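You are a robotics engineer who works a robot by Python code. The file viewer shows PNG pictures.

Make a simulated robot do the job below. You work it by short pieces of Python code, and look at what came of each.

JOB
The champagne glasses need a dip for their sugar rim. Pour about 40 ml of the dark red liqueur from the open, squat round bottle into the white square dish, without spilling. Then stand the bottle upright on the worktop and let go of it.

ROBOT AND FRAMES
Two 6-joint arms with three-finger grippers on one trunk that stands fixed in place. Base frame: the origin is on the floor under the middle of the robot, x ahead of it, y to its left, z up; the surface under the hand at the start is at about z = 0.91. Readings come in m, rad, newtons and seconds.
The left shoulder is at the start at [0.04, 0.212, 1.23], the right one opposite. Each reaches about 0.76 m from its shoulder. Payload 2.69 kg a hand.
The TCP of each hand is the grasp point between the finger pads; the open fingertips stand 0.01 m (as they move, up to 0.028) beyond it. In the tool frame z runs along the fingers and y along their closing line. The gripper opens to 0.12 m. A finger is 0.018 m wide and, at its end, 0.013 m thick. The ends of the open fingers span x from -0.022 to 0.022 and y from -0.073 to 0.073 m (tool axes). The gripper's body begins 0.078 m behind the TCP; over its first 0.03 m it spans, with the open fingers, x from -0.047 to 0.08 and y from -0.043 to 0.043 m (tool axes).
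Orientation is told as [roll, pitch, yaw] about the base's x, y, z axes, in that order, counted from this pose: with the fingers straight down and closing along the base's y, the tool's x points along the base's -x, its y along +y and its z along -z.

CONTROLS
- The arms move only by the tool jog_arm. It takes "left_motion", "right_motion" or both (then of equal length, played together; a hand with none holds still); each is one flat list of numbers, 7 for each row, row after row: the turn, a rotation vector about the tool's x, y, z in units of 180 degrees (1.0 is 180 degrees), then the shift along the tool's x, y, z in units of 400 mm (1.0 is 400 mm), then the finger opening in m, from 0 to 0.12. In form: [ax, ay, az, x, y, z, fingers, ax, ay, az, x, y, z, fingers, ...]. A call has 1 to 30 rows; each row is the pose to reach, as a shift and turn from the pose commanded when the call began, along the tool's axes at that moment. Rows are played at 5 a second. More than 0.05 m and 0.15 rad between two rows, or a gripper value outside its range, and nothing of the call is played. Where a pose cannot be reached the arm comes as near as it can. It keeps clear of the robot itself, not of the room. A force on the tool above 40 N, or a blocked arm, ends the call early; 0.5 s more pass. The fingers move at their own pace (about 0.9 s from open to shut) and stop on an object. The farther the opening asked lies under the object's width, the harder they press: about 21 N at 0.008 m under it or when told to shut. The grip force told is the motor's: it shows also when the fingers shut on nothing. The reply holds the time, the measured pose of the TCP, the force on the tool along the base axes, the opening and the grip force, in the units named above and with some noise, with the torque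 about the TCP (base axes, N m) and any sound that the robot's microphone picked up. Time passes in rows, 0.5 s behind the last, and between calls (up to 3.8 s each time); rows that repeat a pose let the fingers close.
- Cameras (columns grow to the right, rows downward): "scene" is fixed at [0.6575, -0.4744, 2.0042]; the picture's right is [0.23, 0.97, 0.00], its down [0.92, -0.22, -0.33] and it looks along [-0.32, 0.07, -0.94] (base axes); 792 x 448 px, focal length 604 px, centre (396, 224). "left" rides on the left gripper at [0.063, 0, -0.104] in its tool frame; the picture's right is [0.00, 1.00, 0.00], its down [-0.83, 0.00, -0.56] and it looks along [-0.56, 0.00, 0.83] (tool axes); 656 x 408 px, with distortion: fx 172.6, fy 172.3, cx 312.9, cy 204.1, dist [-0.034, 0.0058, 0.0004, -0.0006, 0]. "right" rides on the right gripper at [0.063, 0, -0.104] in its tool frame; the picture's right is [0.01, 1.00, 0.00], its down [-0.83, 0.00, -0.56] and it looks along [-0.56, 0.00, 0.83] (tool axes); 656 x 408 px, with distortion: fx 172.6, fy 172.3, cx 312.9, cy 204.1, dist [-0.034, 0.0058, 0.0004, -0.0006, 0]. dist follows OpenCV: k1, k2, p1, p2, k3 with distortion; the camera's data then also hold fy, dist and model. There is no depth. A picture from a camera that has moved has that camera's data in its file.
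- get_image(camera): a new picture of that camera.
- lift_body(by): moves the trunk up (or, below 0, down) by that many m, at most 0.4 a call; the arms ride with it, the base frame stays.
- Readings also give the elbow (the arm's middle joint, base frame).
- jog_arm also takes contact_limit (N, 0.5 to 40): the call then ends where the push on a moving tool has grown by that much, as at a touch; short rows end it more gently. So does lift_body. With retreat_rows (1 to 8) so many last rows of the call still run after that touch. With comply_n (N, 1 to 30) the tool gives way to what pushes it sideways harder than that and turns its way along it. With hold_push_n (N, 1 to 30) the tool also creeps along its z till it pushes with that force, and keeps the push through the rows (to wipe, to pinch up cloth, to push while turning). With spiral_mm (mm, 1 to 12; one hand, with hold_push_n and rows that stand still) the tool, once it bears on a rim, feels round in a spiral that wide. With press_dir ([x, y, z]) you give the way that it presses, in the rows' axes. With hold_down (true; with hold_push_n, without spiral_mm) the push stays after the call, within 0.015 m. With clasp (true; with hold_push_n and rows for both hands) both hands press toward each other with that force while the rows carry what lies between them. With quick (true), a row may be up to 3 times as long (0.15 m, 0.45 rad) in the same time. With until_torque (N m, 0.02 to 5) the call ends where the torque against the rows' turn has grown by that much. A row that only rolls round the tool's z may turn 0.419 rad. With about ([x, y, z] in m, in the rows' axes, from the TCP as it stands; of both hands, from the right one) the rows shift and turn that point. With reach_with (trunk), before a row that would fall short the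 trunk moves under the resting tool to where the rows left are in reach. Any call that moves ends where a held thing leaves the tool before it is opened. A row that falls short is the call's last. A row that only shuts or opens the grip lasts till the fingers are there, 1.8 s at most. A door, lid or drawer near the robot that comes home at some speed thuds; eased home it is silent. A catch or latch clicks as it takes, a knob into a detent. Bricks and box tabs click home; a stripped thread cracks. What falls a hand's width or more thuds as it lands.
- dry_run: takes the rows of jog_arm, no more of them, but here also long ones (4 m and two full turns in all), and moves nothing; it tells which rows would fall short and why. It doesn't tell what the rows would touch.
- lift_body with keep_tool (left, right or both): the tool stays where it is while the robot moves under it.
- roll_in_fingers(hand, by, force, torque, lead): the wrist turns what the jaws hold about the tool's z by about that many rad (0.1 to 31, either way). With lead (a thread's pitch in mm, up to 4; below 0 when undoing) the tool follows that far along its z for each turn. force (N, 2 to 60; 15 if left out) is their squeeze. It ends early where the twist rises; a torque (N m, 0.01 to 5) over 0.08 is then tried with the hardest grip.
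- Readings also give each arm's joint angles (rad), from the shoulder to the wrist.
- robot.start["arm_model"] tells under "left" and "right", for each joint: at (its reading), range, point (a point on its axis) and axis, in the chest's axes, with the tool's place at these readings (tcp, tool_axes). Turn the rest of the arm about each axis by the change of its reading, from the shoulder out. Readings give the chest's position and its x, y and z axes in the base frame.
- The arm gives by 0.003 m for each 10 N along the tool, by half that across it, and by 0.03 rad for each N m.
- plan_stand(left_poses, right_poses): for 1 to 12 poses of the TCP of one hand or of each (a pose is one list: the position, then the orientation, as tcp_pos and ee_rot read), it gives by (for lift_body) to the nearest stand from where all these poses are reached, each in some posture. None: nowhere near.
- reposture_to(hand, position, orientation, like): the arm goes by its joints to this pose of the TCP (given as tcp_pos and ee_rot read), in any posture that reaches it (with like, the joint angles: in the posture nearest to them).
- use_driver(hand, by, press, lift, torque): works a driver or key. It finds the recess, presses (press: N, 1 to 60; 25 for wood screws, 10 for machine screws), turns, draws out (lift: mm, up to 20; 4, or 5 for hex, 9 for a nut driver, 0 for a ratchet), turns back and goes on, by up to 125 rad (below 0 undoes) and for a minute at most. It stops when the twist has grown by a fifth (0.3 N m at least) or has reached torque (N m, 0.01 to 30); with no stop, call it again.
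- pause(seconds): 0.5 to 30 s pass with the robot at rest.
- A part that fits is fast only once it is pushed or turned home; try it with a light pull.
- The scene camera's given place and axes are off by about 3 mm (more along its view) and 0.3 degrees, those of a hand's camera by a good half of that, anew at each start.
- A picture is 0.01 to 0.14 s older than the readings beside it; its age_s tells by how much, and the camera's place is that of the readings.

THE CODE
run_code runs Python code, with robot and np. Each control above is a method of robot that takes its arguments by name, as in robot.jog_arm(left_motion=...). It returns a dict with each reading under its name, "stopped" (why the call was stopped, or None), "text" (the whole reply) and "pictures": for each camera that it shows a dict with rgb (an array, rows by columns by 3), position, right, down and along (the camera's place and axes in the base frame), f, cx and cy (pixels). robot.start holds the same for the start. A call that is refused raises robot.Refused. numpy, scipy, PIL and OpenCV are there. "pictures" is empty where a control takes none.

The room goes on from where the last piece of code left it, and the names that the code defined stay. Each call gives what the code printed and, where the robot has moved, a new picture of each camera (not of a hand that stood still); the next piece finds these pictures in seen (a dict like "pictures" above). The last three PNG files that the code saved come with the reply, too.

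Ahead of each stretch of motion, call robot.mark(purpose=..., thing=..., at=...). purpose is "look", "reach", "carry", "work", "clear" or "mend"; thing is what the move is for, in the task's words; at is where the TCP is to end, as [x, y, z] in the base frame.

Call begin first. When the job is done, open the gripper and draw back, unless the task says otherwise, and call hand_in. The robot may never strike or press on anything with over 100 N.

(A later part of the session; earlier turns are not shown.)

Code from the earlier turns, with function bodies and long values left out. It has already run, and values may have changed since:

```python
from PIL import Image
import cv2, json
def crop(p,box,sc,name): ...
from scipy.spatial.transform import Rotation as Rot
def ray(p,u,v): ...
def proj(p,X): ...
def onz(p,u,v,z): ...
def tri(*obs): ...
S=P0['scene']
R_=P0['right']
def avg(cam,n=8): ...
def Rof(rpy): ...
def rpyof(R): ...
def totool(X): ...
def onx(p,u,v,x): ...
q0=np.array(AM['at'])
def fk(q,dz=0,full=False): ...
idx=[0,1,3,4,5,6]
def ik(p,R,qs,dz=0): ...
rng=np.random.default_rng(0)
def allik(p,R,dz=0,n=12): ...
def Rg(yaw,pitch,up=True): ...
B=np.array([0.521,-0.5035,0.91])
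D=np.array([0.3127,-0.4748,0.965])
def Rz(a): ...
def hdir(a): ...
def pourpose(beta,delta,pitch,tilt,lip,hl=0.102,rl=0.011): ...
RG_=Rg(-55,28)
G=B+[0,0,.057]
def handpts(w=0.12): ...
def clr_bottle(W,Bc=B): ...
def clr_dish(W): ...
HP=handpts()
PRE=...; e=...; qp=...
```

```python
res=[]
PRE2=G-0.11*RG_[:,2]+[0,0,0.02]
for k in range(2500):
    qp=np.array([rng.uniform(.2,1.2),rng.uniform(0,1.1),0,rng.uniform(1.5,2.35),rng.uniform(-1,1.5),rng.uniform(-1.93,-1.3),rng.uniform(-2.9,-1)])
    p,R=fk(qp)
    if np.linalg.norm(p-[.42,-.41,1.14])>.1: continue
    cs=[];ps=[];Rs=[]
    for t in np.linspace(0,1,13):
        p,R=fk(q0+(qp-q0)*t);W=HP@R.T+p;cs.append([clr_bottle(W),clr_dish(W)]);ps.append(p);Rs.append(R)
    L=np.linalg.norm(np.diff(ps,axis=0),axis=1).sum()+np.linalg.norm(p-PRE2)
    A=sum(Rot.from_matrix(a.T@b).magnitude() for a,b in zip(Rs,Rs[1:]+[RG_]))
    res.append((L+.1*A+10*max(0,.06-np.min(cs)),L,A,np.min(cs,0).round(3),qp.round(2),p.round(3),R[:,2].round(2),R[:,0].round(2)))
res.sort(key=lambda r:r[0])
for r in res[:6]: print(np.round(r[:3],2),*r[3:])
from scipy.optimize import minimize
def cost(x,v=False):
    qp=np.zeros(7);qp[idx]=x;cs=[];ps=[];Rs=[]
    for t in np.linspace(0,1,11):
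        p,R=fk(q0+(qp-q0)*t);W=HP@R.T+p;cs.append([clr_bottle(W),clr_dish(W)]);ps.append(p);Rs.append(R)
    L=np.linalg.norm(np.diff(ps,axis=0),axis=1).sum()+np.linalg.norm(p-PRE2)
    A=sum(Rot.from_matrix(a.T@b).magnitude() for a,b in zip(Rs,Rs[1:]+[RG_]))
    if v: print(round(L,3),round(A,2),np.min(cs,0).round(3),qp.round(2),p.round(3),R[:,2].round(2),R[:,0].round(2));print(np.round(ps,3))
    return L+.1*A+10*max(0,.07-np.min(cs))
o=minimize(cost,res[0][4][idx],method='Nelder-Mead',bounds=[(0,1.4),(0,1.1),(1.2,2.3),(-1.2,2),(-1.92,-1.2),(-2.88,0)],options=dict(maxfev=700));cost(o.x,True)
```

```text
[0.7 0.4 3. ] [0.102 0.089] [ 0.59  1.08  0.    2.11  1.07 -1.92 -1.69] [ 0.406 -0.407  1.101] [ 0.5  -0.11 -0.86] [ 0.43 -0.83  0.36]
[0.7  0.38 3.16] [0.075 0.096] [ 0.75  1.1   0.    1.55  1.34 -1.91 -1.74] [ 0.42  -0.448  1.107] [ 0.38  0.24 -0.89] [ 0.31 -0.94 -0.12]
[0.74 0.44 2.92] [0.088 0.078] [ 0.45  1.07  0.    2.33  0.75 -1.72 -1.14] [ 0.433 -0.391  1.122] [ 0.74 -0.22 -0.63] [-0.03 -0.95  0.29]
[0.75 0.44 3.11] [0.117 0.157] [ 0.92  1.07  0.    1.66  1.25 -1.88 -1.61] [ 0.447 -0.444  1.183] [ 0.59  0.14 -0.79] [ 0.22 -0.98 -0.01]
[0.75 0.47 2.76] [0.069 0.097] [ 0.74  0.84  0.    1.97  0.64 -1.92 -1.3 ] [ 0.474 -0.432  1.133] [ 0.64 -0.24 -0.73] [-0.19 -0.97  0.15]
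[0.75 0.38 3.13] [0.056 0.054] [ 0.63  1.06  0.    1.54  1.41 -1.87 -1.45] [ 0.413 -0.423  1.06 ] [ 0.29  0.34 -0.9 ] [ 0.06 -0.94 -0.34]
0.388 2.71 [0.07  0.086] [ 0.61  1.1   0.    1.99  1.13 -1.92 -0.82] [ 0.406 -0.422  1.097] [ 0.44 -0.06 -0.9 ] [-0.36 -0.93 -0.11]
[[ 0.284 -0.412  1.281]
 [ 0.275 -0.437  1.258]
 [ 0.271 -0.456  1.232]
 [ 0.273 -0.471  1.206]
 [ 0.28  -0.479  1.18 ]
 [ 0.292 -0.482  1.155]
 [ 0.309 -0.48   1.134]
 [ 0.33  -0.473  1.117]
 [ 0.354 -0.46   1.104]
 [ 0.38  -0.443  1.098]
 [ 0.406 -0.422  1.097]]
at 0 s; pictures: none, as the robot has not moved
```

```python
from scipy.spatial.transform import Slerp
qm=np.array([0.6,1.0,0,2.12,0.85,-1.86,-1.3]);cost(qm[idx],True)
pm,Rm=fk(qm)
def smooth(t): return t*t*(3-2*t)
def line(p0,Ra,p1,Rb,n,ease=True):
    sl=Slerp([0,1],Rot.from_matrix([Ra,Rb]));out=[]
    for t in np.arange(1,n+1)/n:
        u=smooth(t) if ease else t
        out.append((p0+(p1-p0)*u,sl(u).as_matrix()))
    return out
def check(path,q,w=.12,dz=0,every=1,Bc=None):
    H=handpts(w)
    for i,(p,R) in enumerate(path):
        q,e=ik(p,R,q,dz);W=H@R.T+p
        if i%every==0 or i==len(path)-1: print(i,p.round(3),q.round(2),round(e,4),'bot %.3f dish %.3f zmin %.3f'%(clr_bottle(W,B if Bc is None else Bc),clr_dish(W),W[:,2].min()),'elb',fk(q,dz,True)[2][3].round(2))
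    return q
q=check(line(pm,Rm,PRE2,RG_,14),qm)
q=check(line(PRE2,RG_,G,RG_,8),q)
```

```text
0.423 2.81 [0.078 0.087] [ 0.6   1.    0.    2.12  0.85 -1.86 -1.3 ] [ 0.44  -0.415  1.117] [ 0.62 -0.19 -0.76] [-0.   -0.97  0.24]
[[ 0.284 -0.412  1.281]
 [ 0.275 -0.441  1.253]
 [ 0.273 -0.463  1.224]
 [ 0.278 -0.479  1.194]
 [ 0.289 -0.488  1.166]
 [ 0.307 -0.49   1.142]
 [ 0.33  -0.486  1.122]
 [ 0.356 -0.475  1.109]
 [ 0.385 -0.459  1.104]
 [ 0.413 -0.439  1.106]
 [ 0.44  -0.415  1.117]]
0 [ 0.44  -0.415  1.115] [ 0.6   0.99  0.    2.12  0.83 -1.87 -1.32] 0.0 bot 0.102 dish 0.091 zmin 1.055 elb [ 0.16 -0.46  1.11]
1 [ 0.441 -0.415  1.112] [ 0.61  0.94  0.    2.13  0.77 -1.91 -1.37] 0.0 bot 0.100 dish 0.088 zmin 1.052 elb [ 0.16 -0.45  1.11]
2 [ 0.443 -0.416  1.107] [ 0.61  0.88  0.    2.13  0.68 -1.96 -1.45] 0.0 bot 0.097 dish 0.083 zmin 1.048 elb [ 0.17 -0.44  1.09]
3 [ 0.445 -0.417  1.101] [ 0.61  0.82  0.    2.14  0.56 -2.01 -1.56] 0.0008 bot 0.093 dish 0.078 zmin 1.043 elb [ 0.18 -0.42  1.08]
4 [ 0.447 -0.418  1.094] [ 0.58  0.77  0.    2.14  0.44 -2.01 -1.67] 0.0056 bot 0.089 dish 0.073 zmin 1.038 elb [ 0.18 -0.41  1.07]
5 [ 0.45  -0.418  1.086] [ 0.56  0.69  0.    2.14  0.27 -2.01 -1.81] 0.0083 bot 0.084 dish 0.068 zmin 1.033 elb [ 0.18 -0.4   1.05]
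6 [ 0.452 -0.419  1.078] [ 0.55  0.58  0.    2.13  0.07 -2.01 -1.99] 0.0063 bot 0.080 dish 0.063 zmin 1.028 elb [ 0.19 -0.37  1.04]
7 [ 0.455 -0.42   1.069] [ 0.54  0.48  0.    2.13 -0.11 -2.   -2.15] 0.0 bot 0.075 dish 0.059 zmin 1.024 elb [ 0.2  -0.35  1.02]
8 [ 0.458 -0.421  1.061] [ 0.51  0.42  0.    2.11 -0.25 -1.93 -2.27] 0.0 bot 0.071 dish 0.055 zmin 1.020 elb [ 0.2  -0.33  1.01]
9 [ 0.46  -0.422  1.054] [ 0.47  0.36  0.    2.09 -0.36 -1.86 -2.36] 0.0 bot 0.067 dish 0.053 zmin 1.018 elb [ 0.19 -0.31  1.  ]
10 [ 0.462 -0.423  1.048] [ 0.45  0.31  0.    2.07 -0.45 -1.79 -2.42] 0.0 bot 0.063 dish 0.050 zmin 1.015 elb [ 0.19 -0.3   0.99]
11 [ 0.464 -0.423  1.043] [ 0.42  0.28  0.    2.05 -0.52 -1.73 -2.46] 0.0 bot 0.061 dish 0.049 zmin 1.014 elb [ 0.18 -0.29  0.98]
12 [ 0.465 -0.424  1.04 ] [ 0.41  0.26  0.    2.04 -0.56 -1.69 -2.49] 0.0 bot 0.059 dish 0.048 zmin 1.013 elb [ 0.18 -0.29  0.98]
13 [ 0.465 -0.424  1.039] [ 0.4   0.26  0.    2.04 -0.57 -1.67 -2.5 ] 0.0 bot 0.058 dish 0.048 zmin 1.013 elb [ 0.18 -0.29  0.98]
0 [ 0.468 -0.427  1.036] [ 0.4   0.27  0.    2.02 -0.56 -1.66 -2.48] 0.0 bot 0.054 dish 0.045 zmin 1.010 elb [ 0.18 -0.29  0.98]
1 [ 0.474 -0.436  1.027] [ 0.4   0.3   0.    1.97 -0.54 -1.62 -2.44] 0.0 bot 0.043 dish 0.036 zmin 1.001 elb [ 0.17 -0.3   0.98]
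2 [ 0.483 -0.449  1.016] [ 0.39  0.33  0.    1.9  -0.5  -1.57 -2.39] 0.0 bot 0.030 dish 0.025 zmin 0.990 elb [ 0.17 -0.31  0.98]
3 [ 0.493 -0.464  1.003] [ 0.4   0.36  0.    1.81 -0.47 -1.49 -2.35] 0.0 bot 0.017 dish 0.018 zmin 0.977 elb [ 0.17 -0.31  0.99]
4 [ 0.503 -0.478  0.99 ] [ 0.41  0.39  0.    1.72 -0.45 -1.42 -2.31] 0.0 bot 0.013 dish 0.015 zmin 0.964 elb [ 0.17 -0.32  0.99]
5 [ 0.512 -0.491  0.978] [ 0.42  0.4   0.    1.63 -0.44 -1.35 -2.28] 0.0 bot 0.012 dish 0.011 zmin 0.952 elb [ 0.18 -0.33  1.  ]
6 [ 0.519 -0.5    0.97 ] [ 0.44  0.41  0.    1.56 -0.44 -1.3  -2.26] 0.0 bot 0.012 dish 0.009 zmin 0.944 elb [ 0.18 -0.33  1.  ]
7 [ 0.521 -0.503  0.967] [ 0.44  0.41  0.    1.53 -0.44 -1.28 -2.25] 0.0 bot 0.012 dish 0.008 zmin 0.941 elb [ 0.18 -0.33  1.  ]
at 0 s; pictures: none, as the robot has not moved
```

```python
fl=lambda a:[float(x) for x in a]
robot.mark(purpose='reach',thing='the open, squat round bottle',at=fl(G))
r=robot.reposture_to(hand='right',position=fl(pm),orientation=fl(rpyof(Rm)),like=fl(qm))
print(r['text'])
```

```text
clock: 2.4
left_tcp_pos: [0.5525, 0.2131, 1.0038]
left_ee_rot: [0.001, 0.002, 0.001]
left_force: [0.5, 0.2, 0.3]
left_ft_torque: [-0.01, -0.01, -0.02]
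left_grip_width: 0.1203
left_finger_force: 0.1
left_joint angles: [1.201, 0.0, 0.0, 0.803, 0.0, -2.004, 0.0]
left_elbow: [0.3215, 0.2131, 1.149]
right_tcp_pos: [0.4395, -0.4156, 1.1161]
right_ee_rot: [-0.67, 0.242, 1.569]
right_force: [0.9, 0.7, 0.2]
right_ft_torque: [0.01, -0.02, 0.0]
right_grip_width: 0.12
right_finger_force: 0.1
right_joint angles: [0.606, 0.991, 0.0, 2.117, 0.846, -1.868, -1.304]
right_elbow: [0.1515, -0.4567, 1.1127]
trunk travel left (down, up): [-0.358, 0.14]
chest position: [0.0009, 0.0007, 1.2299]
chest axes: [[1.0, 0.0, -0.0003], [0.0, 1.0, 0.0], [0.0003, 0.0, 1.0]]
at 2 s; pictures: scene, right
```

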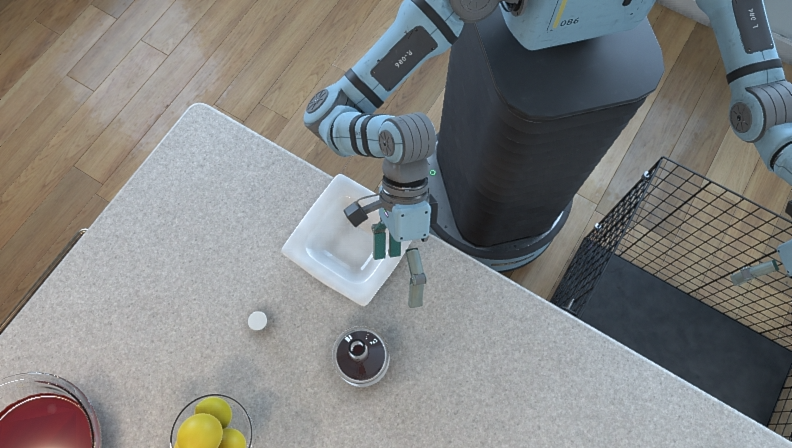

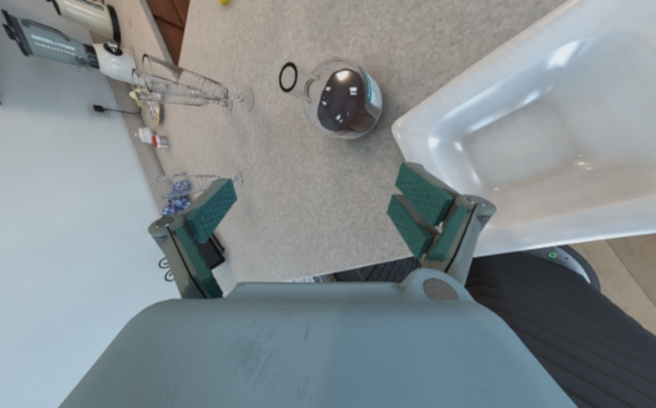

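```python
r1=r
R2,_=avg('right',4)
def overlay(p,box,sc,name,curves=(),gain=None):
    a=np.asarray(p['rgb']).astype(np.float32)[box[1]:box[3],box[0]:box[2]]
    if gain: a=(a-gain[0])*255/(gain[1]-gain[0])
    a=cv2.resize(a,None,fx=sc,fy=sc,interpolation=cv2.INTER_CUBIC).clip(0,255).astype(np.uint8)
    for X,c in curves:
        uv=(proj(p,X)-box[:2]+.5)*sc-.5
        for u,v in uv:
            if abs(u)<5000 and abs(v)<5000: cv2.circle(a,(int(round(u)),int(round(v))),1,c,-1)
    Image.fromarray(a).save(name)
def circ(c,r,z,n=72):
    a=np.linspace(0,2*np.pi,n,endpoint=False);return np.stack([c[0]+r*np.cos(a),c[1]+r*np.sin(a),z+0*a],1)
overlay(R2,(270,45,395,150),9,'a.png')
overlay(R2,(270,45,395,150),9,'b.png',[(circ(B,.0125,1.069),(255,0,0)),(circ(B,.0412,.962),(0,255,0)),(circ(B,.047,.91),(0,0,255)),(circ(B,.047,.99),(255,255,0))])
overlay(R2,(385,0,656,260),4,'c.png')
```

```text
at 2 s; pictures: a.png, b.png, c.png
```

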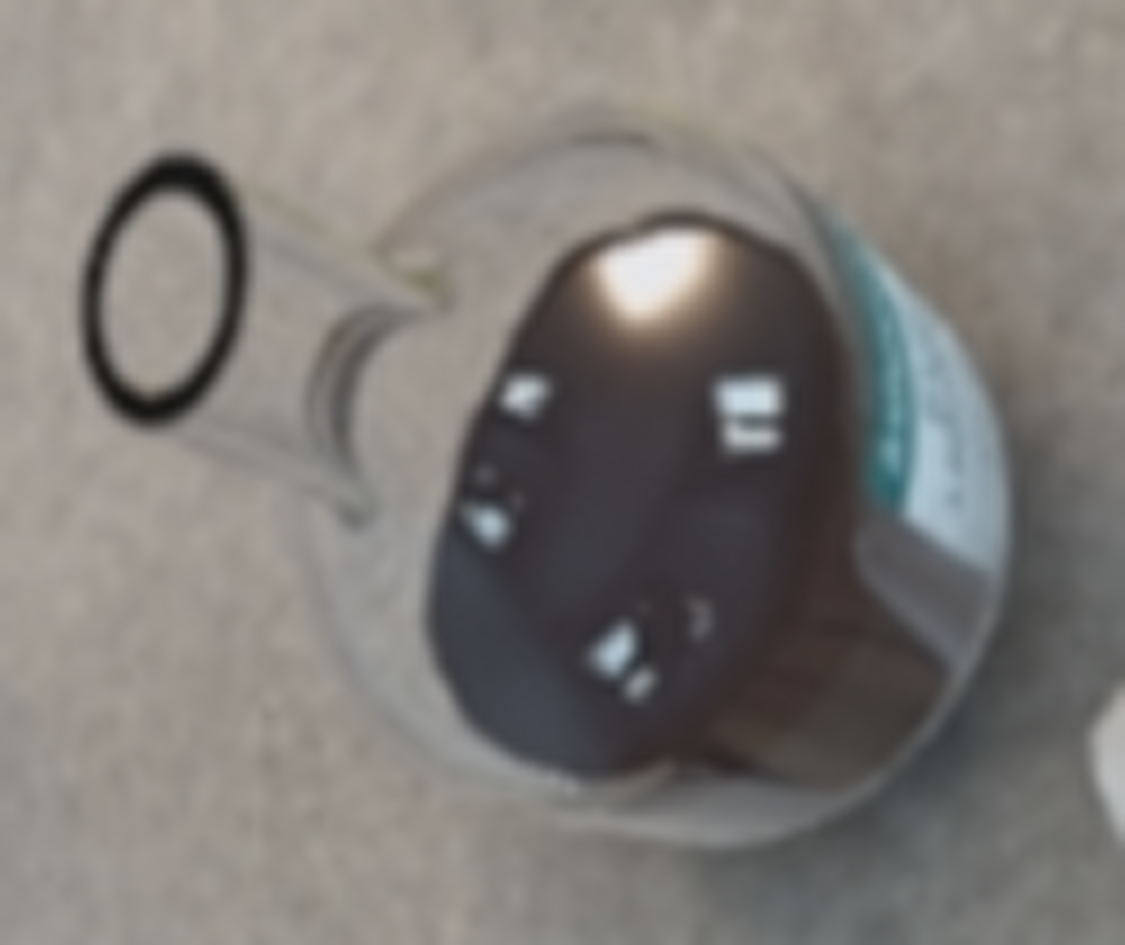

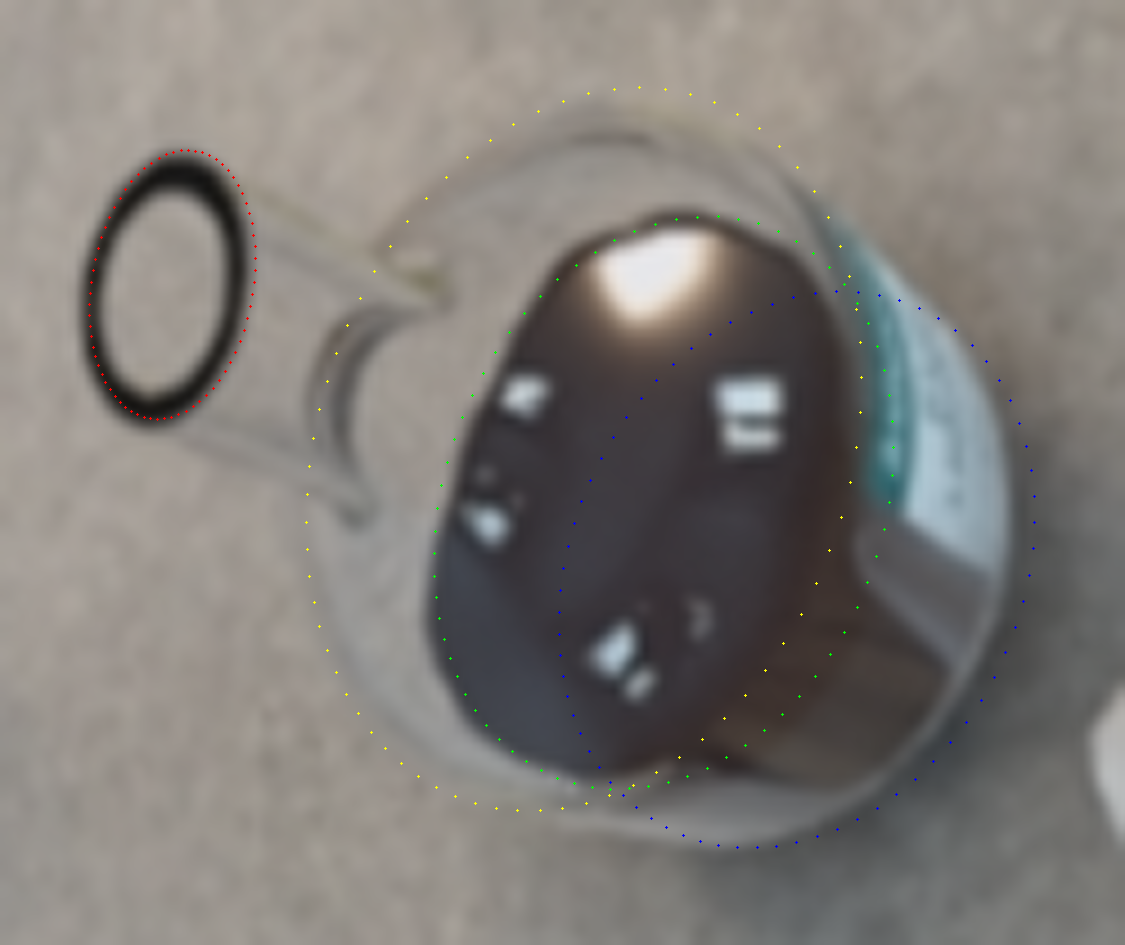

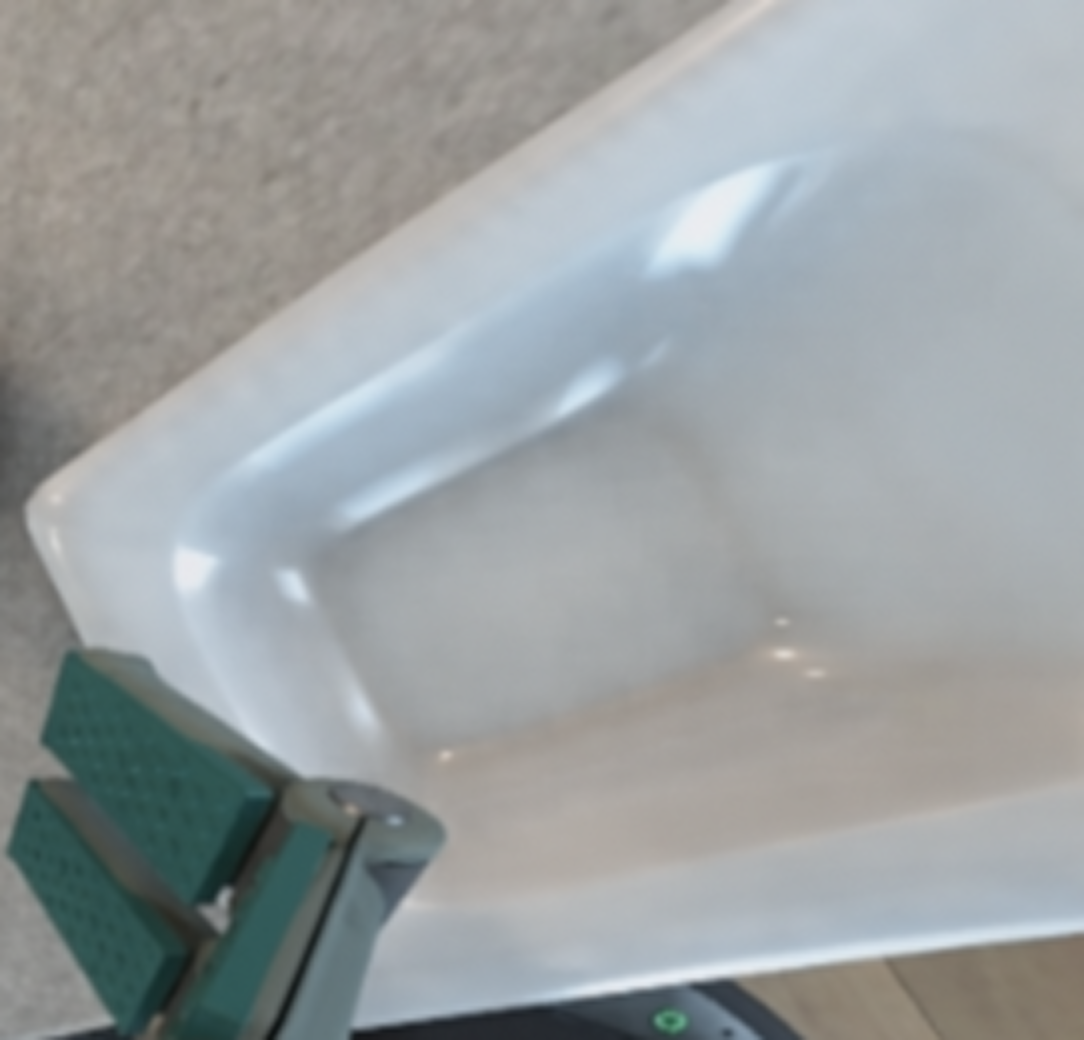

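```python
def px(box,sc,pts): return (np.array(pts,float)+.5)/sc-.5+box[:2]
bx=(270,45,395,150)
print('mouth',tri((S,356.5,346.9),(R_,220+397/7-.5,160+523/7-.5),(R2,*px(bx,9,[164,292]))))
print('mouth hand only',tri((R_,220+397/7-.5,160+523/7-.5),(R2,*px(bx,9,[164,292]))))
print('corner',tri((S,365,305.5),(R_,288.7,185.5),(R2,391,128)))
silA=px(bx,9,[(378,245),(420,200),(480,155),(540,120),(600,102),(680,112),(750,145),(800,180),(860,235),(920,295),(970,370),(1000,450),(1013,530)])
silB=px(bx,9,[(295,500),(305,580),(335,660),(400,740),(480,790),(570,825),(650,842),(730,850),(820,828),(900,775),(970,680),(1005,590)])
zs=np.arange(.905,1.04,.005)
for sil in (silA,silB):
    print([round(float(min(np.hypot(*(onz(R2,u,v,z)-B)[:2]) for u,v in sil))*1000,1) for z in zs])
print(zs.round(3))
for uv in px((385,0),4,[(310,560),(650,400),(780,630),(420,765)]): print(onz(R2,*uv,.917).round(3))
```

```text
mouth (array([ 0.5218, -0.5033,  1.0689]), [0.0014, 0.0012, 0.0001])
mouth hand only (array([ 0.5175, -0.5013,  1.0732]), [0.0005, 0.0005])
corner (array([ 0.4402, -0.4777,  0.9638]), [0.0012, 0.0005, 0.0009])
[42.0, 42.9, 43.9, 45.0, 45.5, 46.1, 46.6, 46.7, 46.9, 47.0, 46.6, 46.5, 46.6, 46.6, 46.2, 46.1, 45.4, 44.9, 42.6, 39.2, 35.7, 31.7, 27.6, 23.7, 20.0, 16.9, 14.5]
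[41.5, 43.3, 45.1, 46.8, 48.6, 48.7, 48.5, 48.5, 48.6, 48.8, 48.4, 48.0, 47.8, 47.8, 46.7, 45.9, 45.2, 44.3, 42.8, 40.5, 36.6, 32.5, 28.5, 24.8, 21.3, 18.4, 16.2]
[0.905 0.91  0.915 0.92  0.925 0.93  0.935 0.94  0.945 0.95  0.955 0.96
 0.965 0.97  0.975 0.98  0.985 0.99  0.995 1.    1.005 1.01  1.015 1.02
 1.025 1.03  1.035]
[ 0.364 -0.478  0.917]
[ 0.311 -0.525  0.917]
[ 0.268 -0.477  0.917]
[ 0.315 -0.426  0.917]
at 2 s; pictures: none, as the robot has not moved
```

```python
edge=px((230,160),4,[(545,583),(575,548),(640,465),(700,375),(745,295),(763,258)])
E=np.array([onz(S,u,v,.965) for u,v in edge]);print(((E-D)@Rz(43.6)).round(4))
edge=px((230,160),4,[(530,583),(430,528),(330,462),(250,402),(208,368)])
E=np.array([onz(S,u,v,.965) for u,v in edge]);print(((E-D)@Rz(43.6)).round(4))
def clr_dish(W):
    Q=(W-D)@Rz(43.6); hw=lambda t:.0945-.004*np.minimum((t/.09)**2,1.2)
    d=np.stack([abs(Q[:,0])-hw(Q[:,1]),abs(Q[:,1])-hw(Q[:,0]),Q[:,2]],1)
    return (np.linalg.norm(np.maximum(d,0),axis=1)+np.minimum(d.max(1),0)).min()
def densehand(w):
    P=[];h=w/2
    for sg,xs in ((-1,np.linspace(-.009,.009,4)),(1,np.linspace(-.023,.023,10))):
        for x in xs:
            for t in np.linspace(0,1,14):
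                for k in np.linspace(0,1,5):
                    P+= [[x,sg*(h+k*(.021-.008*min(1,2*t))),-.042+t*.056],[x,sg*((h+.004+.017*k)*(1-t)+(.03+.01*k)*t),-.042-t*(.036+.01*k)]]
    for z in np.linspace(-.078,-.15,15):
        for x in np.linspace(-.047,.0,10):
            for y in np.linspace(-.043,.043,12): P.append([x,y,z])
    return np.array(P)
H12=densehand(.12);H11=densehand(.112);H95=densehand(.095)
for Z in (.958,.963):
  for pt in (22,28,33):
    print(Z,pt,[(yaw,[int(1000*clr_dish(H@Rg(yaw,pt).T+[.5215,-.5035,Z])) for H in (H12,H11,H95)]) for yaw in (-45,-50,-55,-60,-80,-90,-95)])
```

```text
[[ 0.0906 -0.0898 -0.    ]
 [ 0.0929 -0.0698 -0.    ]
 [ 0.0961 -0.0232 -0.    ]
 [ 0.0958  0.0261 -0.    ]
 [ 0.0923  0.0688 -0.    ]
 [ 0.0896  0.0883 -0.    ]]
[[ 0.0852 -0.0934 -0.    ]
 [ 0.0348 -0.0972 -0.    ]
 [-0.0193 -0.0971 -0.    ]
 [-0.0652 -0.0943 -0.    ]
 [-0.0903 -0.0919 -0.    ]]
0.958 22 [(-45, [-7, -7, -7]), (-50, [-1, -1, -1]), (-55, [-3, -3, -1]), (-60, [-4, -3, 0]), (-80, [-3, 0, 7]), (-90, [4, 8, 17]), (-95, [8, 12, 21])]
0.958 28 [(-45, [-6, -6, -6]), (-50, [2, 2, 2]), (-55, [0, 1, 2]), (-60, [0, 0, 0]), (-80, [-2, 0, 8]), (-90, [5, 8, 17]), (-95, [8, 12, 20])]
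0.958 33 [(-45, [-3, -3, -3]), (-50, [2, 2, 2]), (-55, [5, 6, 7]), (-60, [2, 3, 4]), (-80, [-2, 0, 8]), (-90, [5, 9, 17]), (-95, [8, 12, 21])]
0.963 22 [(-45, [-7, -7, -7]), (-50, [1, 1, 1]), (-55, [0, 0, 0]), (-60, [-1, -1, 0]), (-80, [-2, 0, 8]), (-90, [5, 9, 17]), (-95, [9, 13, 21])]
0.963 28 [(-45, [-5, -5, -5]), (-50, [2, 2, 2]), (-55, [5, 5, 6]), (-60, [2, 2, 4]), (-80, [-2, 0, 8]), (-90, [5, 9, 18]), (-95, [9, 13, 21])]
0.963 33 [(-45, [1, 1, 1]), (-50, [2, 2, 2]), (-55, [9, 9, 10]), (-60, [6, 6, 8]), (-80, [-2, 1, 9]), (-90, [5, 9, 18]), (-95, [9, 13, 21])]
at 2 s; pictures: none, as the robot has not moved
```

```python
B=np.array([.5212,-.503,.91])
for yaw,pt in [(-88,18),(-88,22),(-90,22),(-86,20),(-88,25)]:
    G=B+[0,0,.048];q,e=ik(G,Rg(yaw,pt),[.9,.2,0,.8,-1,-1.4,-1.7]);print(yaw,pt,q.round(2),round(e,4),round(clr_dish(densehand(.11)@Rg(yaw,pt).T+G),4))
RG_=Rg(-88,22)
PRE2=G-0.10*RG_[:,2]+[0,0,0.012]
qpre,e=ik(PRE2,RG_,[.5,.1,0,1.5,-1,-1.7,-2]);print(PRE2,qpre.round(2),e)
def jpath(qa,qb,n): return [fk(qa+(qb-qa)*smooth(t)) for t in np.arange(1,n+1)/n]
path=jpath(qm,qpre,18)
q=check(path,qm,.115)
q=check(line(PRE2,RG_,G,RG_,8),q,.11)
CMD=[pm.copy(),Rm.copy()]
def rows(path,w):
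    p0,Ra=CMD;out=[];ws=np.broadcast_to(w,len(path))
    for (p,R),ww in zip(path,ws):
        out+=fl(Rot.from_matrix(Ra.T@R).as_rotvec()/np.pi)+fl(Ra.T@(p-p0)/.4)+[float(ww)]
    return out
def steps(path):
    P=[tuple(CMD)]+list(path)
    return max(np.linalg.norm(a[0]-b[0]) for a,b in zip(P,P[1:])),max(Rot.from_matrix(a[1].T@b[1]).magnitude() for a,b in zip(P,P[1:]))
print(steps(path))
print(robot.dry_run(right_motion=rows(path+line(PRE2,RG_,G,RG_,8),.11))['text'])
```

```text
-88 18 [ 0.87  0.17  0.    0.65 -1.15 -1.4  -1.58] 0.0 0.0079
-88 22 [ 0.86  0.18  0.    0.72 -1.06 -1.42 -1.65] 0.0 0.0082
-90 22 [ 0.91  0.17  0.    0.62 -1.08 -1.43 -1.59] 0.0 0.0095
-86 20 [ 0.81  0.18  0.    0.79 -1.09 -1.4  -1.67] 0.0 0.0061
-88 25 [ 0.86  0.19  0.    0.76 -1.   -1.44 -1.7 ] 0.0 0.0082
[ 0.51796418 -0.4103381   1.00746066] [ 0.82 -0.01  0.    1.03 -1.2  -1.65 -1.84] 6.9082314067431e-09
0 [ 0.442 -0.417  1.116] [ 0.6   0.99  0.    2.11  0.83 -1.86 -1.3 ] 0.0 bot 0.100 dish 0.093 zmin 1.057 elb [ 0.15 -0.46  1.11]
1 [ 0.449 -0.424  1.115] [ 0.61  0.97  0.    2.08  0.78 -1.85 -1.32] 0.0 bot 0.092 dish 0.091 zmin 1.055 elb [ 0.16 -0.45  1.11]
2 [ 0.46  -0.434  1.112] [ 0.62  0.93  0.    2.04  0.7  -1.84 -1.34] 0.0 bot 0.081 dish 0.088 zmin 1.052 elb [ 0.17 -0.45  1.1 ]
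3 [ 0.471 -0.447  1.107] [ 0.63  0.87  0.    1.98  0.59 -1.83 -1.37] 0.0 bot 0.067 dish 0.083 zmin 1.046 elb [ 0.17 -0.44  1.09]
4 [ 0.483 -0.462  1.098] [ 0.64  0.81  0.    1.91  0.46 -1.82 -1.4 ] 0.0 bot 0.050 dish 0.075 zmin 1.037 elb [ 0.18 -0.42  1.08]
5 [ 0.493 -0.476  1.086] [ 0.66  0.74  0.    1.84  0.32 -1.81 -1.44] 0.0 bot 0.030 dish 0.063 zmin 1.024 elb [ 0.19 -0.41  1.08]
6 [ 0.5   -0.487  1.071] [ 0.67  0.66  0.    1.75  0.16 -1.79 -1.48] 0.0 bot 0.013 dish 0.050 zmin 1.010 elb [ 0.21 -0.39  1.07]
7 [ 0.505 -0.495  1.053] [ 0.69  0.58  0.    1.67 -0.01 -1.77 -1.53] 0.0 bot 0.006 dish 0.037 zmin 0.994 elb [ 0.22 -0.37  1.06]
8 [ 0.507 -0.498  1.036] [ 0.71  0.49  0.    1.58 -0.18 -1.75 -1.57] 0.0 bot 0.004 dish 0.027 zmin 0.978 elb [ 0.23 -0.35  1.05]
9 [ 0.508 -0.495  1.021] [ 0.73  0.41  0.    1.49 -0.35 -1.74 -1.62] 0.0 bot 0.007 dish 0.018 zmin 0.966 elb [ 0.24 -0.33  1.05]
10 [ 0.508 -0.487  1.009] [ 0.75  0.33  0.    1.4  -0.51 -1.72 -1.66] 0.0 bot 0.002 dish 0.014 zmin 0.958 elb [ 0.25 -0.31  1.05]
11 [ 0.508 -0.476  1.002] [ 0.76  0.25  0.    1.31 -0.67 -1.7  -1.7 ] 0.0 bot 0.001 dish 0.007 zmin 0.954 elb [ 0.26 -0.28  1.04]
12 [ 0.509 -0.463  0.998] [ 0.78  0.18  0.    1.24 -0.81 -1.69 -1.74] 0.0 bot -0.001 dish 0.010 zmin 0.956 elb [ 0.26 -0.26  1.04]
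13 [ 0.511 -0.448  0.998] [ 0.79  0.12  0.    1.17 -0.94 -1.68 -1.77] 0.0 bot 0.010 dish 0.020 zmin 0.961 elb [ 0.27 -0.25  1.05]
14 [ 0.513 -0.434  1.001] [ 0.8   0.06  0.    1.11 -1.05 -1.66 -1.8 ] 0.0 bot 0.024 dish 0.031 zmin 0.968 elb [ 0.27 -0.23  1.05]
15 [ 0.515 -0.422  1.004] [ 0.81  0.02  0.    1.07 -1.13 -1.66 -1.82] 0.0 bot 0.036 dish 0.039 zmin 0.975 elb [ 0.27 -0.22  1.05]
16 [ 0.517 -0.413  1.006] [ 0.82 -0.    0.    1.04 -1.18 -1.65 -1.84] 0.0 bot 0.043 dish 0.045 zmin 0.980 elb [ 0.27 -0.21  1.05]
17 [ 0.518 -0.41   1.007] [ 0.82 -0.01  0.    1.03 -1.2  -1.65 -1.84] 0.0 bot 0.044 dish 0.047 zmin 0.982 elb [ 0.27 -0.21  1.05]
0 [ 0.518 -0.414  1.005] [ 0.82 -0.    0.    1.03 -1.19 -1.64 -1.84] 0.0 bot 0.039 dish 0.046 zmin 0.980 elb [ 0.27 -0.21  1.05]
1 [ 0.518 -0.425  1.   ] [ 0.82  0.02  0.    1.01 -1.17 -1.62 -1.82] 0.0 bot 0.031 dish 0.038 zmin 0.974 elb [ 0.27 -0.22  1.05]
2 [ 0.519 -0.44   0.992] [ 0.82  0.05  0.    0.97 -1.14 -1.59 -1.8 ] 0.0 bot 0.021 dish 0.028 zmin 0.966 elb [ 0.27 -0.23  1.05]
3 [ 0.52  -0.457  0.983] [ 0.82  0.09  0.    0.92 -1.12 -1.55 -1.77] 0.0 bot 0.012 dish 0.018 zmin 0.957 elb [ 0.27 -0.24  1.05]
4 [ 0.52  -0.474  0.974] [ 0.83  0.12  0.    0.86 -1.09 -1.51 -1.73] 0.0 bot 0.008 dish 0.013 zmin 0.948 elb [ 0.27 -0.25  1.05]
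5 [ 0.521 -0.489  0.966] [ 0.84  0.15  0.    0.8  -1.07 -1.47 -1.69] 0.0 bot 0.007 dish 0.010 zmin 0.940 elb [ 0.27 -0.26  1.06]
6 [ 0.521 -0.499  0.96 ] [ 0.85  0.17  0.    0.75 -1.06 -1.44 -1.67] 0.0 bot 0.007 dish 0.008 zmin 0.934 elb [ 0.28 -0.26  1.06]
7 [ 0.521 -0.503  0.958] [ 0.86  0.18  0.    0.72 -1.06 -1.42 -1.65] 0.0 bot 0.007 dish 0.007 zmin 0.932 elb [ 0.28 -0.26  1.06]
(np.float64(0.02099885138599731), 0.12056521931969076)
every row is in reach
at 2 s; pictures: scene
```

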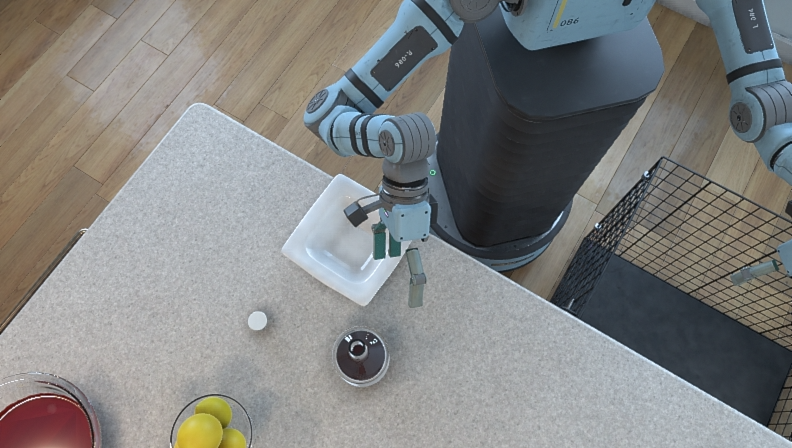

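```python
def way(bump,n=15):
    out=[]
    sl=Slerp([0,1],Rot.from_matrix([Rm,RG_]))
    for t in np.arange(1,n+1)/n:
        u=smooth(t);R=sl(u).as_matrix();ax=np.cross(R[:,2],[0,0,1]);ax/=np.linalg.norm(ax)
        out.append((pm+(PRE2-pm)*u,Rot.from_rotvec(ax*bump*4*u*(1-u)).as_matrix()@R))
    return out
for b in (0,.15,.22):
    print(b);path=way(b);check(path,qm,.115,every=2);print(steps(path))
```

```text
0
0 [ 0.441 -0.415  1.115] [ 0.61  0.97  0.    2.12  0.82 -1.89 -1.32] 0.0 bot 0.102 dish 0.092 zmin 1.057 elb [ 0.16 -0.45  1.11]
2 [ 0.448 -0.414  1.105] [ 0.64  0.82  0.    2.1   0.6  -2.01 -1.45] 0.0055 bot 0.094 dish 0.084 zmin 1.048 elb [ 0.18 -0.43  1.09]
4 [ 0.46  -0.414  1.088] [ 0.62  0.61  0.    2.02  0.2  -2.01 -1.71] 0.0259 bot 0.081 dish 0.072 zmin 1.035 elb [ 0.2  -0.38  1.05]
6 [ 0.475 -0.413  1.067] [ 0.7   0.28  0.    1.87 -0.41 -2.01 -2.05] 0.0087 bot 0.072 dish 0.059 zmin 1.020 elb [ 0.24 -0.29  1.03]
8 [ 0.49  -0.412  1.046] [ 0.71  0.12  0.    1.67 -0.76 -1.86 -2.12] 0.0 bot 0.057 dish 0.049 zmin 1.006 elb [ 0.25 -0.25  1.03]
10 [ 0.504 -0.411  1.027] [ 0.74  0.04  0.    1.41 -1.   -1.73 -2.03] 0.0 bot 0.047 dish 0.045 zmin 0.994 elb [ 0.26 -0.22  1.03]
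12 [ 0.514 -0.411  1.013] [ 0.79 -0.    0.    1.15 -1.15 -1.66 -1.91] 0.0 bot 0.046 dish 0.046 zmin 0.985 elb [ 0.27 -0.21  1.04]
14 [ 0.518 -0.41   1.007] [ 0.82 -0.01  0.    1.03 -1.2  -1.65 -1.84] 0.0 bot 0.044 dish 0.047 zmin 0.982 elb [ 0.27 -0.21  1.05]
(np.float64(0.013417594337303069), 0.11285844423267129)
0.15
0 [ 0.441 -0.415  1.115] [ 0.6   0.98  0.    2.12  0.82 -1.88 -1.31] 0.0 bot 0.101 dish 0.092 zmin 1.056 elb [ 0.16 -0.45  1.11]
2 [ 0.448 -0.414  1.105] [ 0.62  0.81  0.    2.15  0.55 -2.   -1.45] 0.0 bot 0.093 dish 0.082 zmin 1.046 elb [ 0.18 -0.42  1.08]
4 [ 0.46  -0.414  1.088] [ 0.59  0.54  0.    2.11  0.03 -2.01 -1.77] 0.0105 bot 0.082 dish 0.068 zmin 1.031 elb [ 0.2  -0.36  1.04]
6 [ 0.475 -0.413  1.067] [ 0.62  0.23  0.    1.96 -0.55 -1.91 -2.08] 0.0 bot 0.070 dish 0.055 zmin 1.017 elb [ 0.23 -0.28  1.01]
8 [ 0.49  -0.412  1.046] [ 0.64  0.07  0.    1.69 -0.9  -1.73 -2.1 ] 0.0 bot 0.059 dish 0.047 zmin 1.004 elb [ 0.24 -0.23  1.01]
10 [ 0.504 -0.411  1.027] [ 0.71  0.01  0.    1.39 -1.09 -1.66 -2.  ] 0.0 bot 0.048 dish 0.044 zmin 0.993 elb [ 0.25 -0.21  1.03]
12 [ 0.514 -0.411  1.013] [ 0.78 -0.01  0.    1.14 -1.18 -1.65 -1.89] 0.0 bot 0.046 dish 0.046 zmin 0.985 elb [ 0.27 -0.21  1.04]
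14 [ 0.518 -0.41   1.007] [ 0.82 -0.01  0.    1.03 -1.2  -1.65 -1.84] 0.0 bot 0.044 dish 0.047 zmin 0.982 elb [ 0.27 -0.21  1.05]
(np.float64(0.013417594337303069), 0.1319887814268073)
0.22
0 [ 0.441 -0.415  1.115] [ 0.6   0.98  0.    2.13  0.82 -1.87 -1.31] 0.0 bot 0.101 dish 0.092 zmin 1.056 elb [ 0.16 -0.46  1.11]
2 [ 0.448 -0.414  1.105] [ 0.59  0.82  0.    2.17  0.54 -1.97 -1.43] 0.0 bot 0.092 dish 0.081 zmin 1.045 elb [ 0.17 -0.43  1.08]
4 [ 0.46  -0.414  1.088] [ 0.58  0.51  0.    2.15 -0.04 -2.01 -1.79] 0.0023 bot 0.080 dish 0.066 zmin 1.029 elb [ 0.2  -0.35  1.03]
6 [ 0.475 -0.413  1.067] [ 0.58  0.2   0.    1.98 -0.62 -1.83 -2.08] 0.0 bot 0.068 dish 0.054 zmin 1.015 elb [ 0.22 -0.27  1.  ]
8 [ 0.49  -0.412  1.046] [ 0.61  0.05  0.    1.69 -0.97 -1.67 -2.08] 0.0 bot 0.059 dish 0.046 zmin 1.004 elb [ 0.23 -0.23  1.01]
10 [ 0.504 -0.411  1.027] [ 0.69  0.    0.    1.38 -1.14 -1.63 -1.98] 0.0 bot 0.048 dish 0.044 zmin 0.993 elb [ 0.25 -0.21  1.02]
12 [ 0.514 -0.411  1.013] [ 0.78 -0.01  0.    1.14 -1.19 -1.64 -1.88] 0.0 bot 0.046 dish 0.046 zmin 0.985 elb [ 0.27 -0.21  1.04]
14 [ 0.518 -0.41   1.007] [ 0.82 -0.01  0.    1.03 -1.2  -1.65 -1.84] 0.0 bot 0.044 dish 0.047 zmin 0.982 elb [ 0.27 -0.21  1.05]
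(np.float64(0.013417594337303069), 0.14170075407487467)
at 2 s; pictures: none, as the robot has not moved
```

```python
def way(bump,c,n=16):
    out=[];sl=Slerp([0,1],Rot.from_matrix([Rm,RG_]))
    for t in np.arange(1,n+1)/n:
        u=smooth(t);R=sl(u).as_matrix();ax=np.cross(R[:,2],[0,0,1]);ax/=np.linalg.norm(ax)
        out.append((pm*(1-u)**2+2*u*(1-u)*np.array(c)+PRE2*u*u,Rot.from_rotvec(ax*bump*6.75*u*(1-u)**2).as_matrix()@R))
    return out
def ev(path,q,w):
    H=handpts(w);Q=[];C=[];E=[]
    for p,R in path:
        q,e=ik(p,R,q);W=H@R.T+p;Q.append(q);E.append(e);C.append([clr_bottle(W,B),clr_dish(W)])
    return np.array(Q),np.min(C,0),max(E)
cand=[]
for b in (.15,.22,.28):
    for c in ([.48,-.413,1.062],[.48,-.43,1.055],[.49,-.425,1.04],[.48,-.44,1.062]):
        pa=way(b,c);Q,C,e=ev(pa,qm,.115);st=steps(pa);print(b,c,Q[:,5].min().round(3),C.round(3),round(e,4),np.round(st,3))
        if Q[:,5].min()>-1.965 and C.min()>.033 and st[1]<.149: cand.append(pa)
def go(path,w,**k):
    r=robot.jog_arm(right_motion=rows(path,w),**k)
    if r['stopped']: print('STOPPED',r['stopped']); CMD[:]=[np.array(r['right_tcp_pos']),Rof(r['right_ee_rot'])]
    else: CMD[:]=[path[-1][0].copy(),path[-1][1].copy()]
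    return r
def show(r):
    print('\n'.join(l for l in r['text'].split('\n') if not l.startswith('left_')))
    print('err',(np.array(r['right_tcp_pos'])-CMD[0]).round(4),Rot.from_matrix(Rof(r['right_ee_rot'])@CMD[1].T).as_rotvec().round(4))
if cand:
    r2=go(cand[0],np.linspace(.12,.11,16));show(r2)
```

```text
0.15 [0.48, -0.413, 1.062] -2.007 [0.044 0.045] 0.0061 [0.013 0.118]
0.15 [0.48, -0.43, 1.055] -2.007 [0.042 0.041] 0.002 [0.013 0.118]
0.15 [0.49, -0.425, 1.04] -2.0 [0.043 0.04 ] 0.0 [0.013 0.118]
0.15 [0.48, -0.44, 1.062] -2.007 [0.041 0.041] 0.0015 [0.013 0.118]
0.22 [0.48, -0.413, 1.062] -1.987 [0.044 0.045] 0.0 [0.013 0.125]
0.22 [0.48, -0.43, 1.055] -1.963 [0.042 0.041] 0.0 [0.013 0.125]
0.22 [0.49, -0.425, 1.04] -1.944 [0.044 0.039] 0.0 [0.013 0.125]
0.22 [0.48, -0.44, 1.062] -1.961 [0.041 0.041] 0.0 [0.013 0.125]
0.28 [0.48, -0.413, 1.062] -1.934 [0.044 0.045] 0.0 [0.013 0.132]
0.28 [0.48, -0.43, 1.055] -1.912 [0.042 0.04 ] 0.0 [0.013 0.132]
0.28 [0.49, -0.425, 1.04] -1.892 [0.044 0.039] 0.0 [0.013 0.132]
0.28 [0.48, -0.44, 1.062] -1.91 [0.041 0.041] 0.0 [0.013 0.132]
clock: 6.1
right_tcp_pos: [0.5181, -0.4096, 1.0088]
right_ee_rot: [-0.005, 1.189, 1.6]
right_force: [0.0, 0.9, 0.0]
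right_ft_torque: [-0.01, 0.04, -0.01]
right_grip_width: 0.1108
right_finger_force: 0.0
right_joint angles: [0.824, -0.014, 0.0, 1.026, -1.204, -1.649, -1.838]
right_elbow: [0.2729, -0.2045, 1.0489]
right joints allow a turn about the tool's z of: [4.712, -1.047]
trunk travel left (down, up): [-0.358, 0.14]
chest position: [0.0008, 0.0007, 1.2299]
chest axes: [[1.0, 0.0, -0.0003], [0.0, 1.0, 0.0], [0.0003, 0.0, 1.0]]
err [0.0001 0.0007 0.0013] [-0.0021 -0.0019 -0.0011]
at 6 s; pictures: scene, right
```

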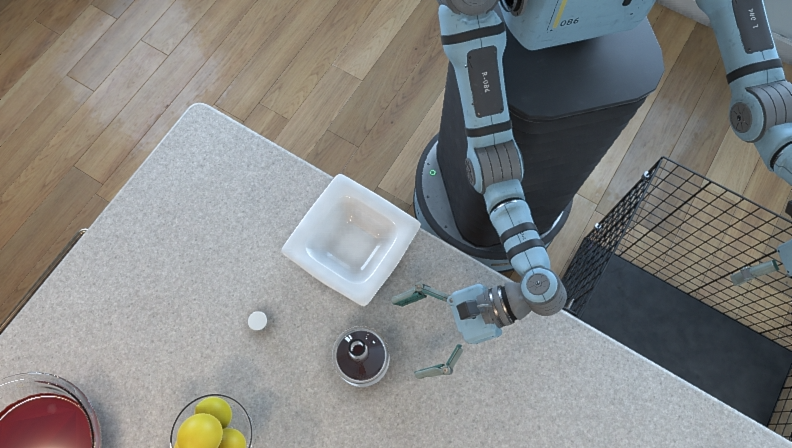

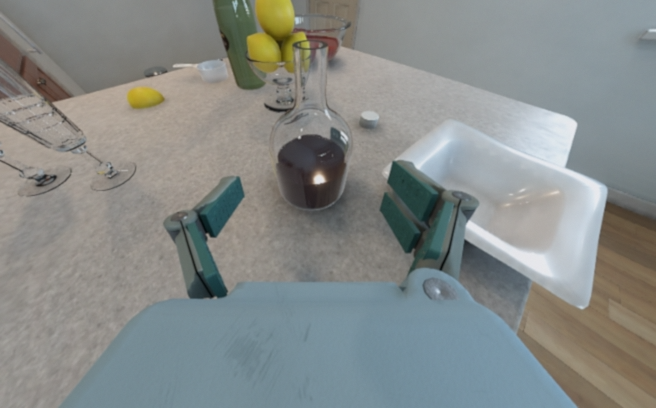

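```python
R3,_=avg('right',6);S3,_=avg('scene',4)
bx3=(255,30,370,220)
overlay(R3,bx3,7,'a.png',gain=(20,210))
overlay(R3,bx3,7,'b.png',[(circ(B,.0125,1.069),(255,0,0)),(circ(B,.0425,.962),(0,255,0)),(circ(B,.044,.91),(0,0,255)),(circ(B,.0475,.975),(255,255,0)),(circ(B,.0125,1.03),(255,0,0))])
overlay(S3,(325,260,510,400),6,'c.png',[(handpts(.11)@Rof(r2['right_ee_rot']).T+r2['right_tcp_pos'],(255,0,0)),(handpts(.11)@RG_.T+G,(0,255,0))])
```

```text
at 6 s; pictures: a.png, b.png, c.png
```

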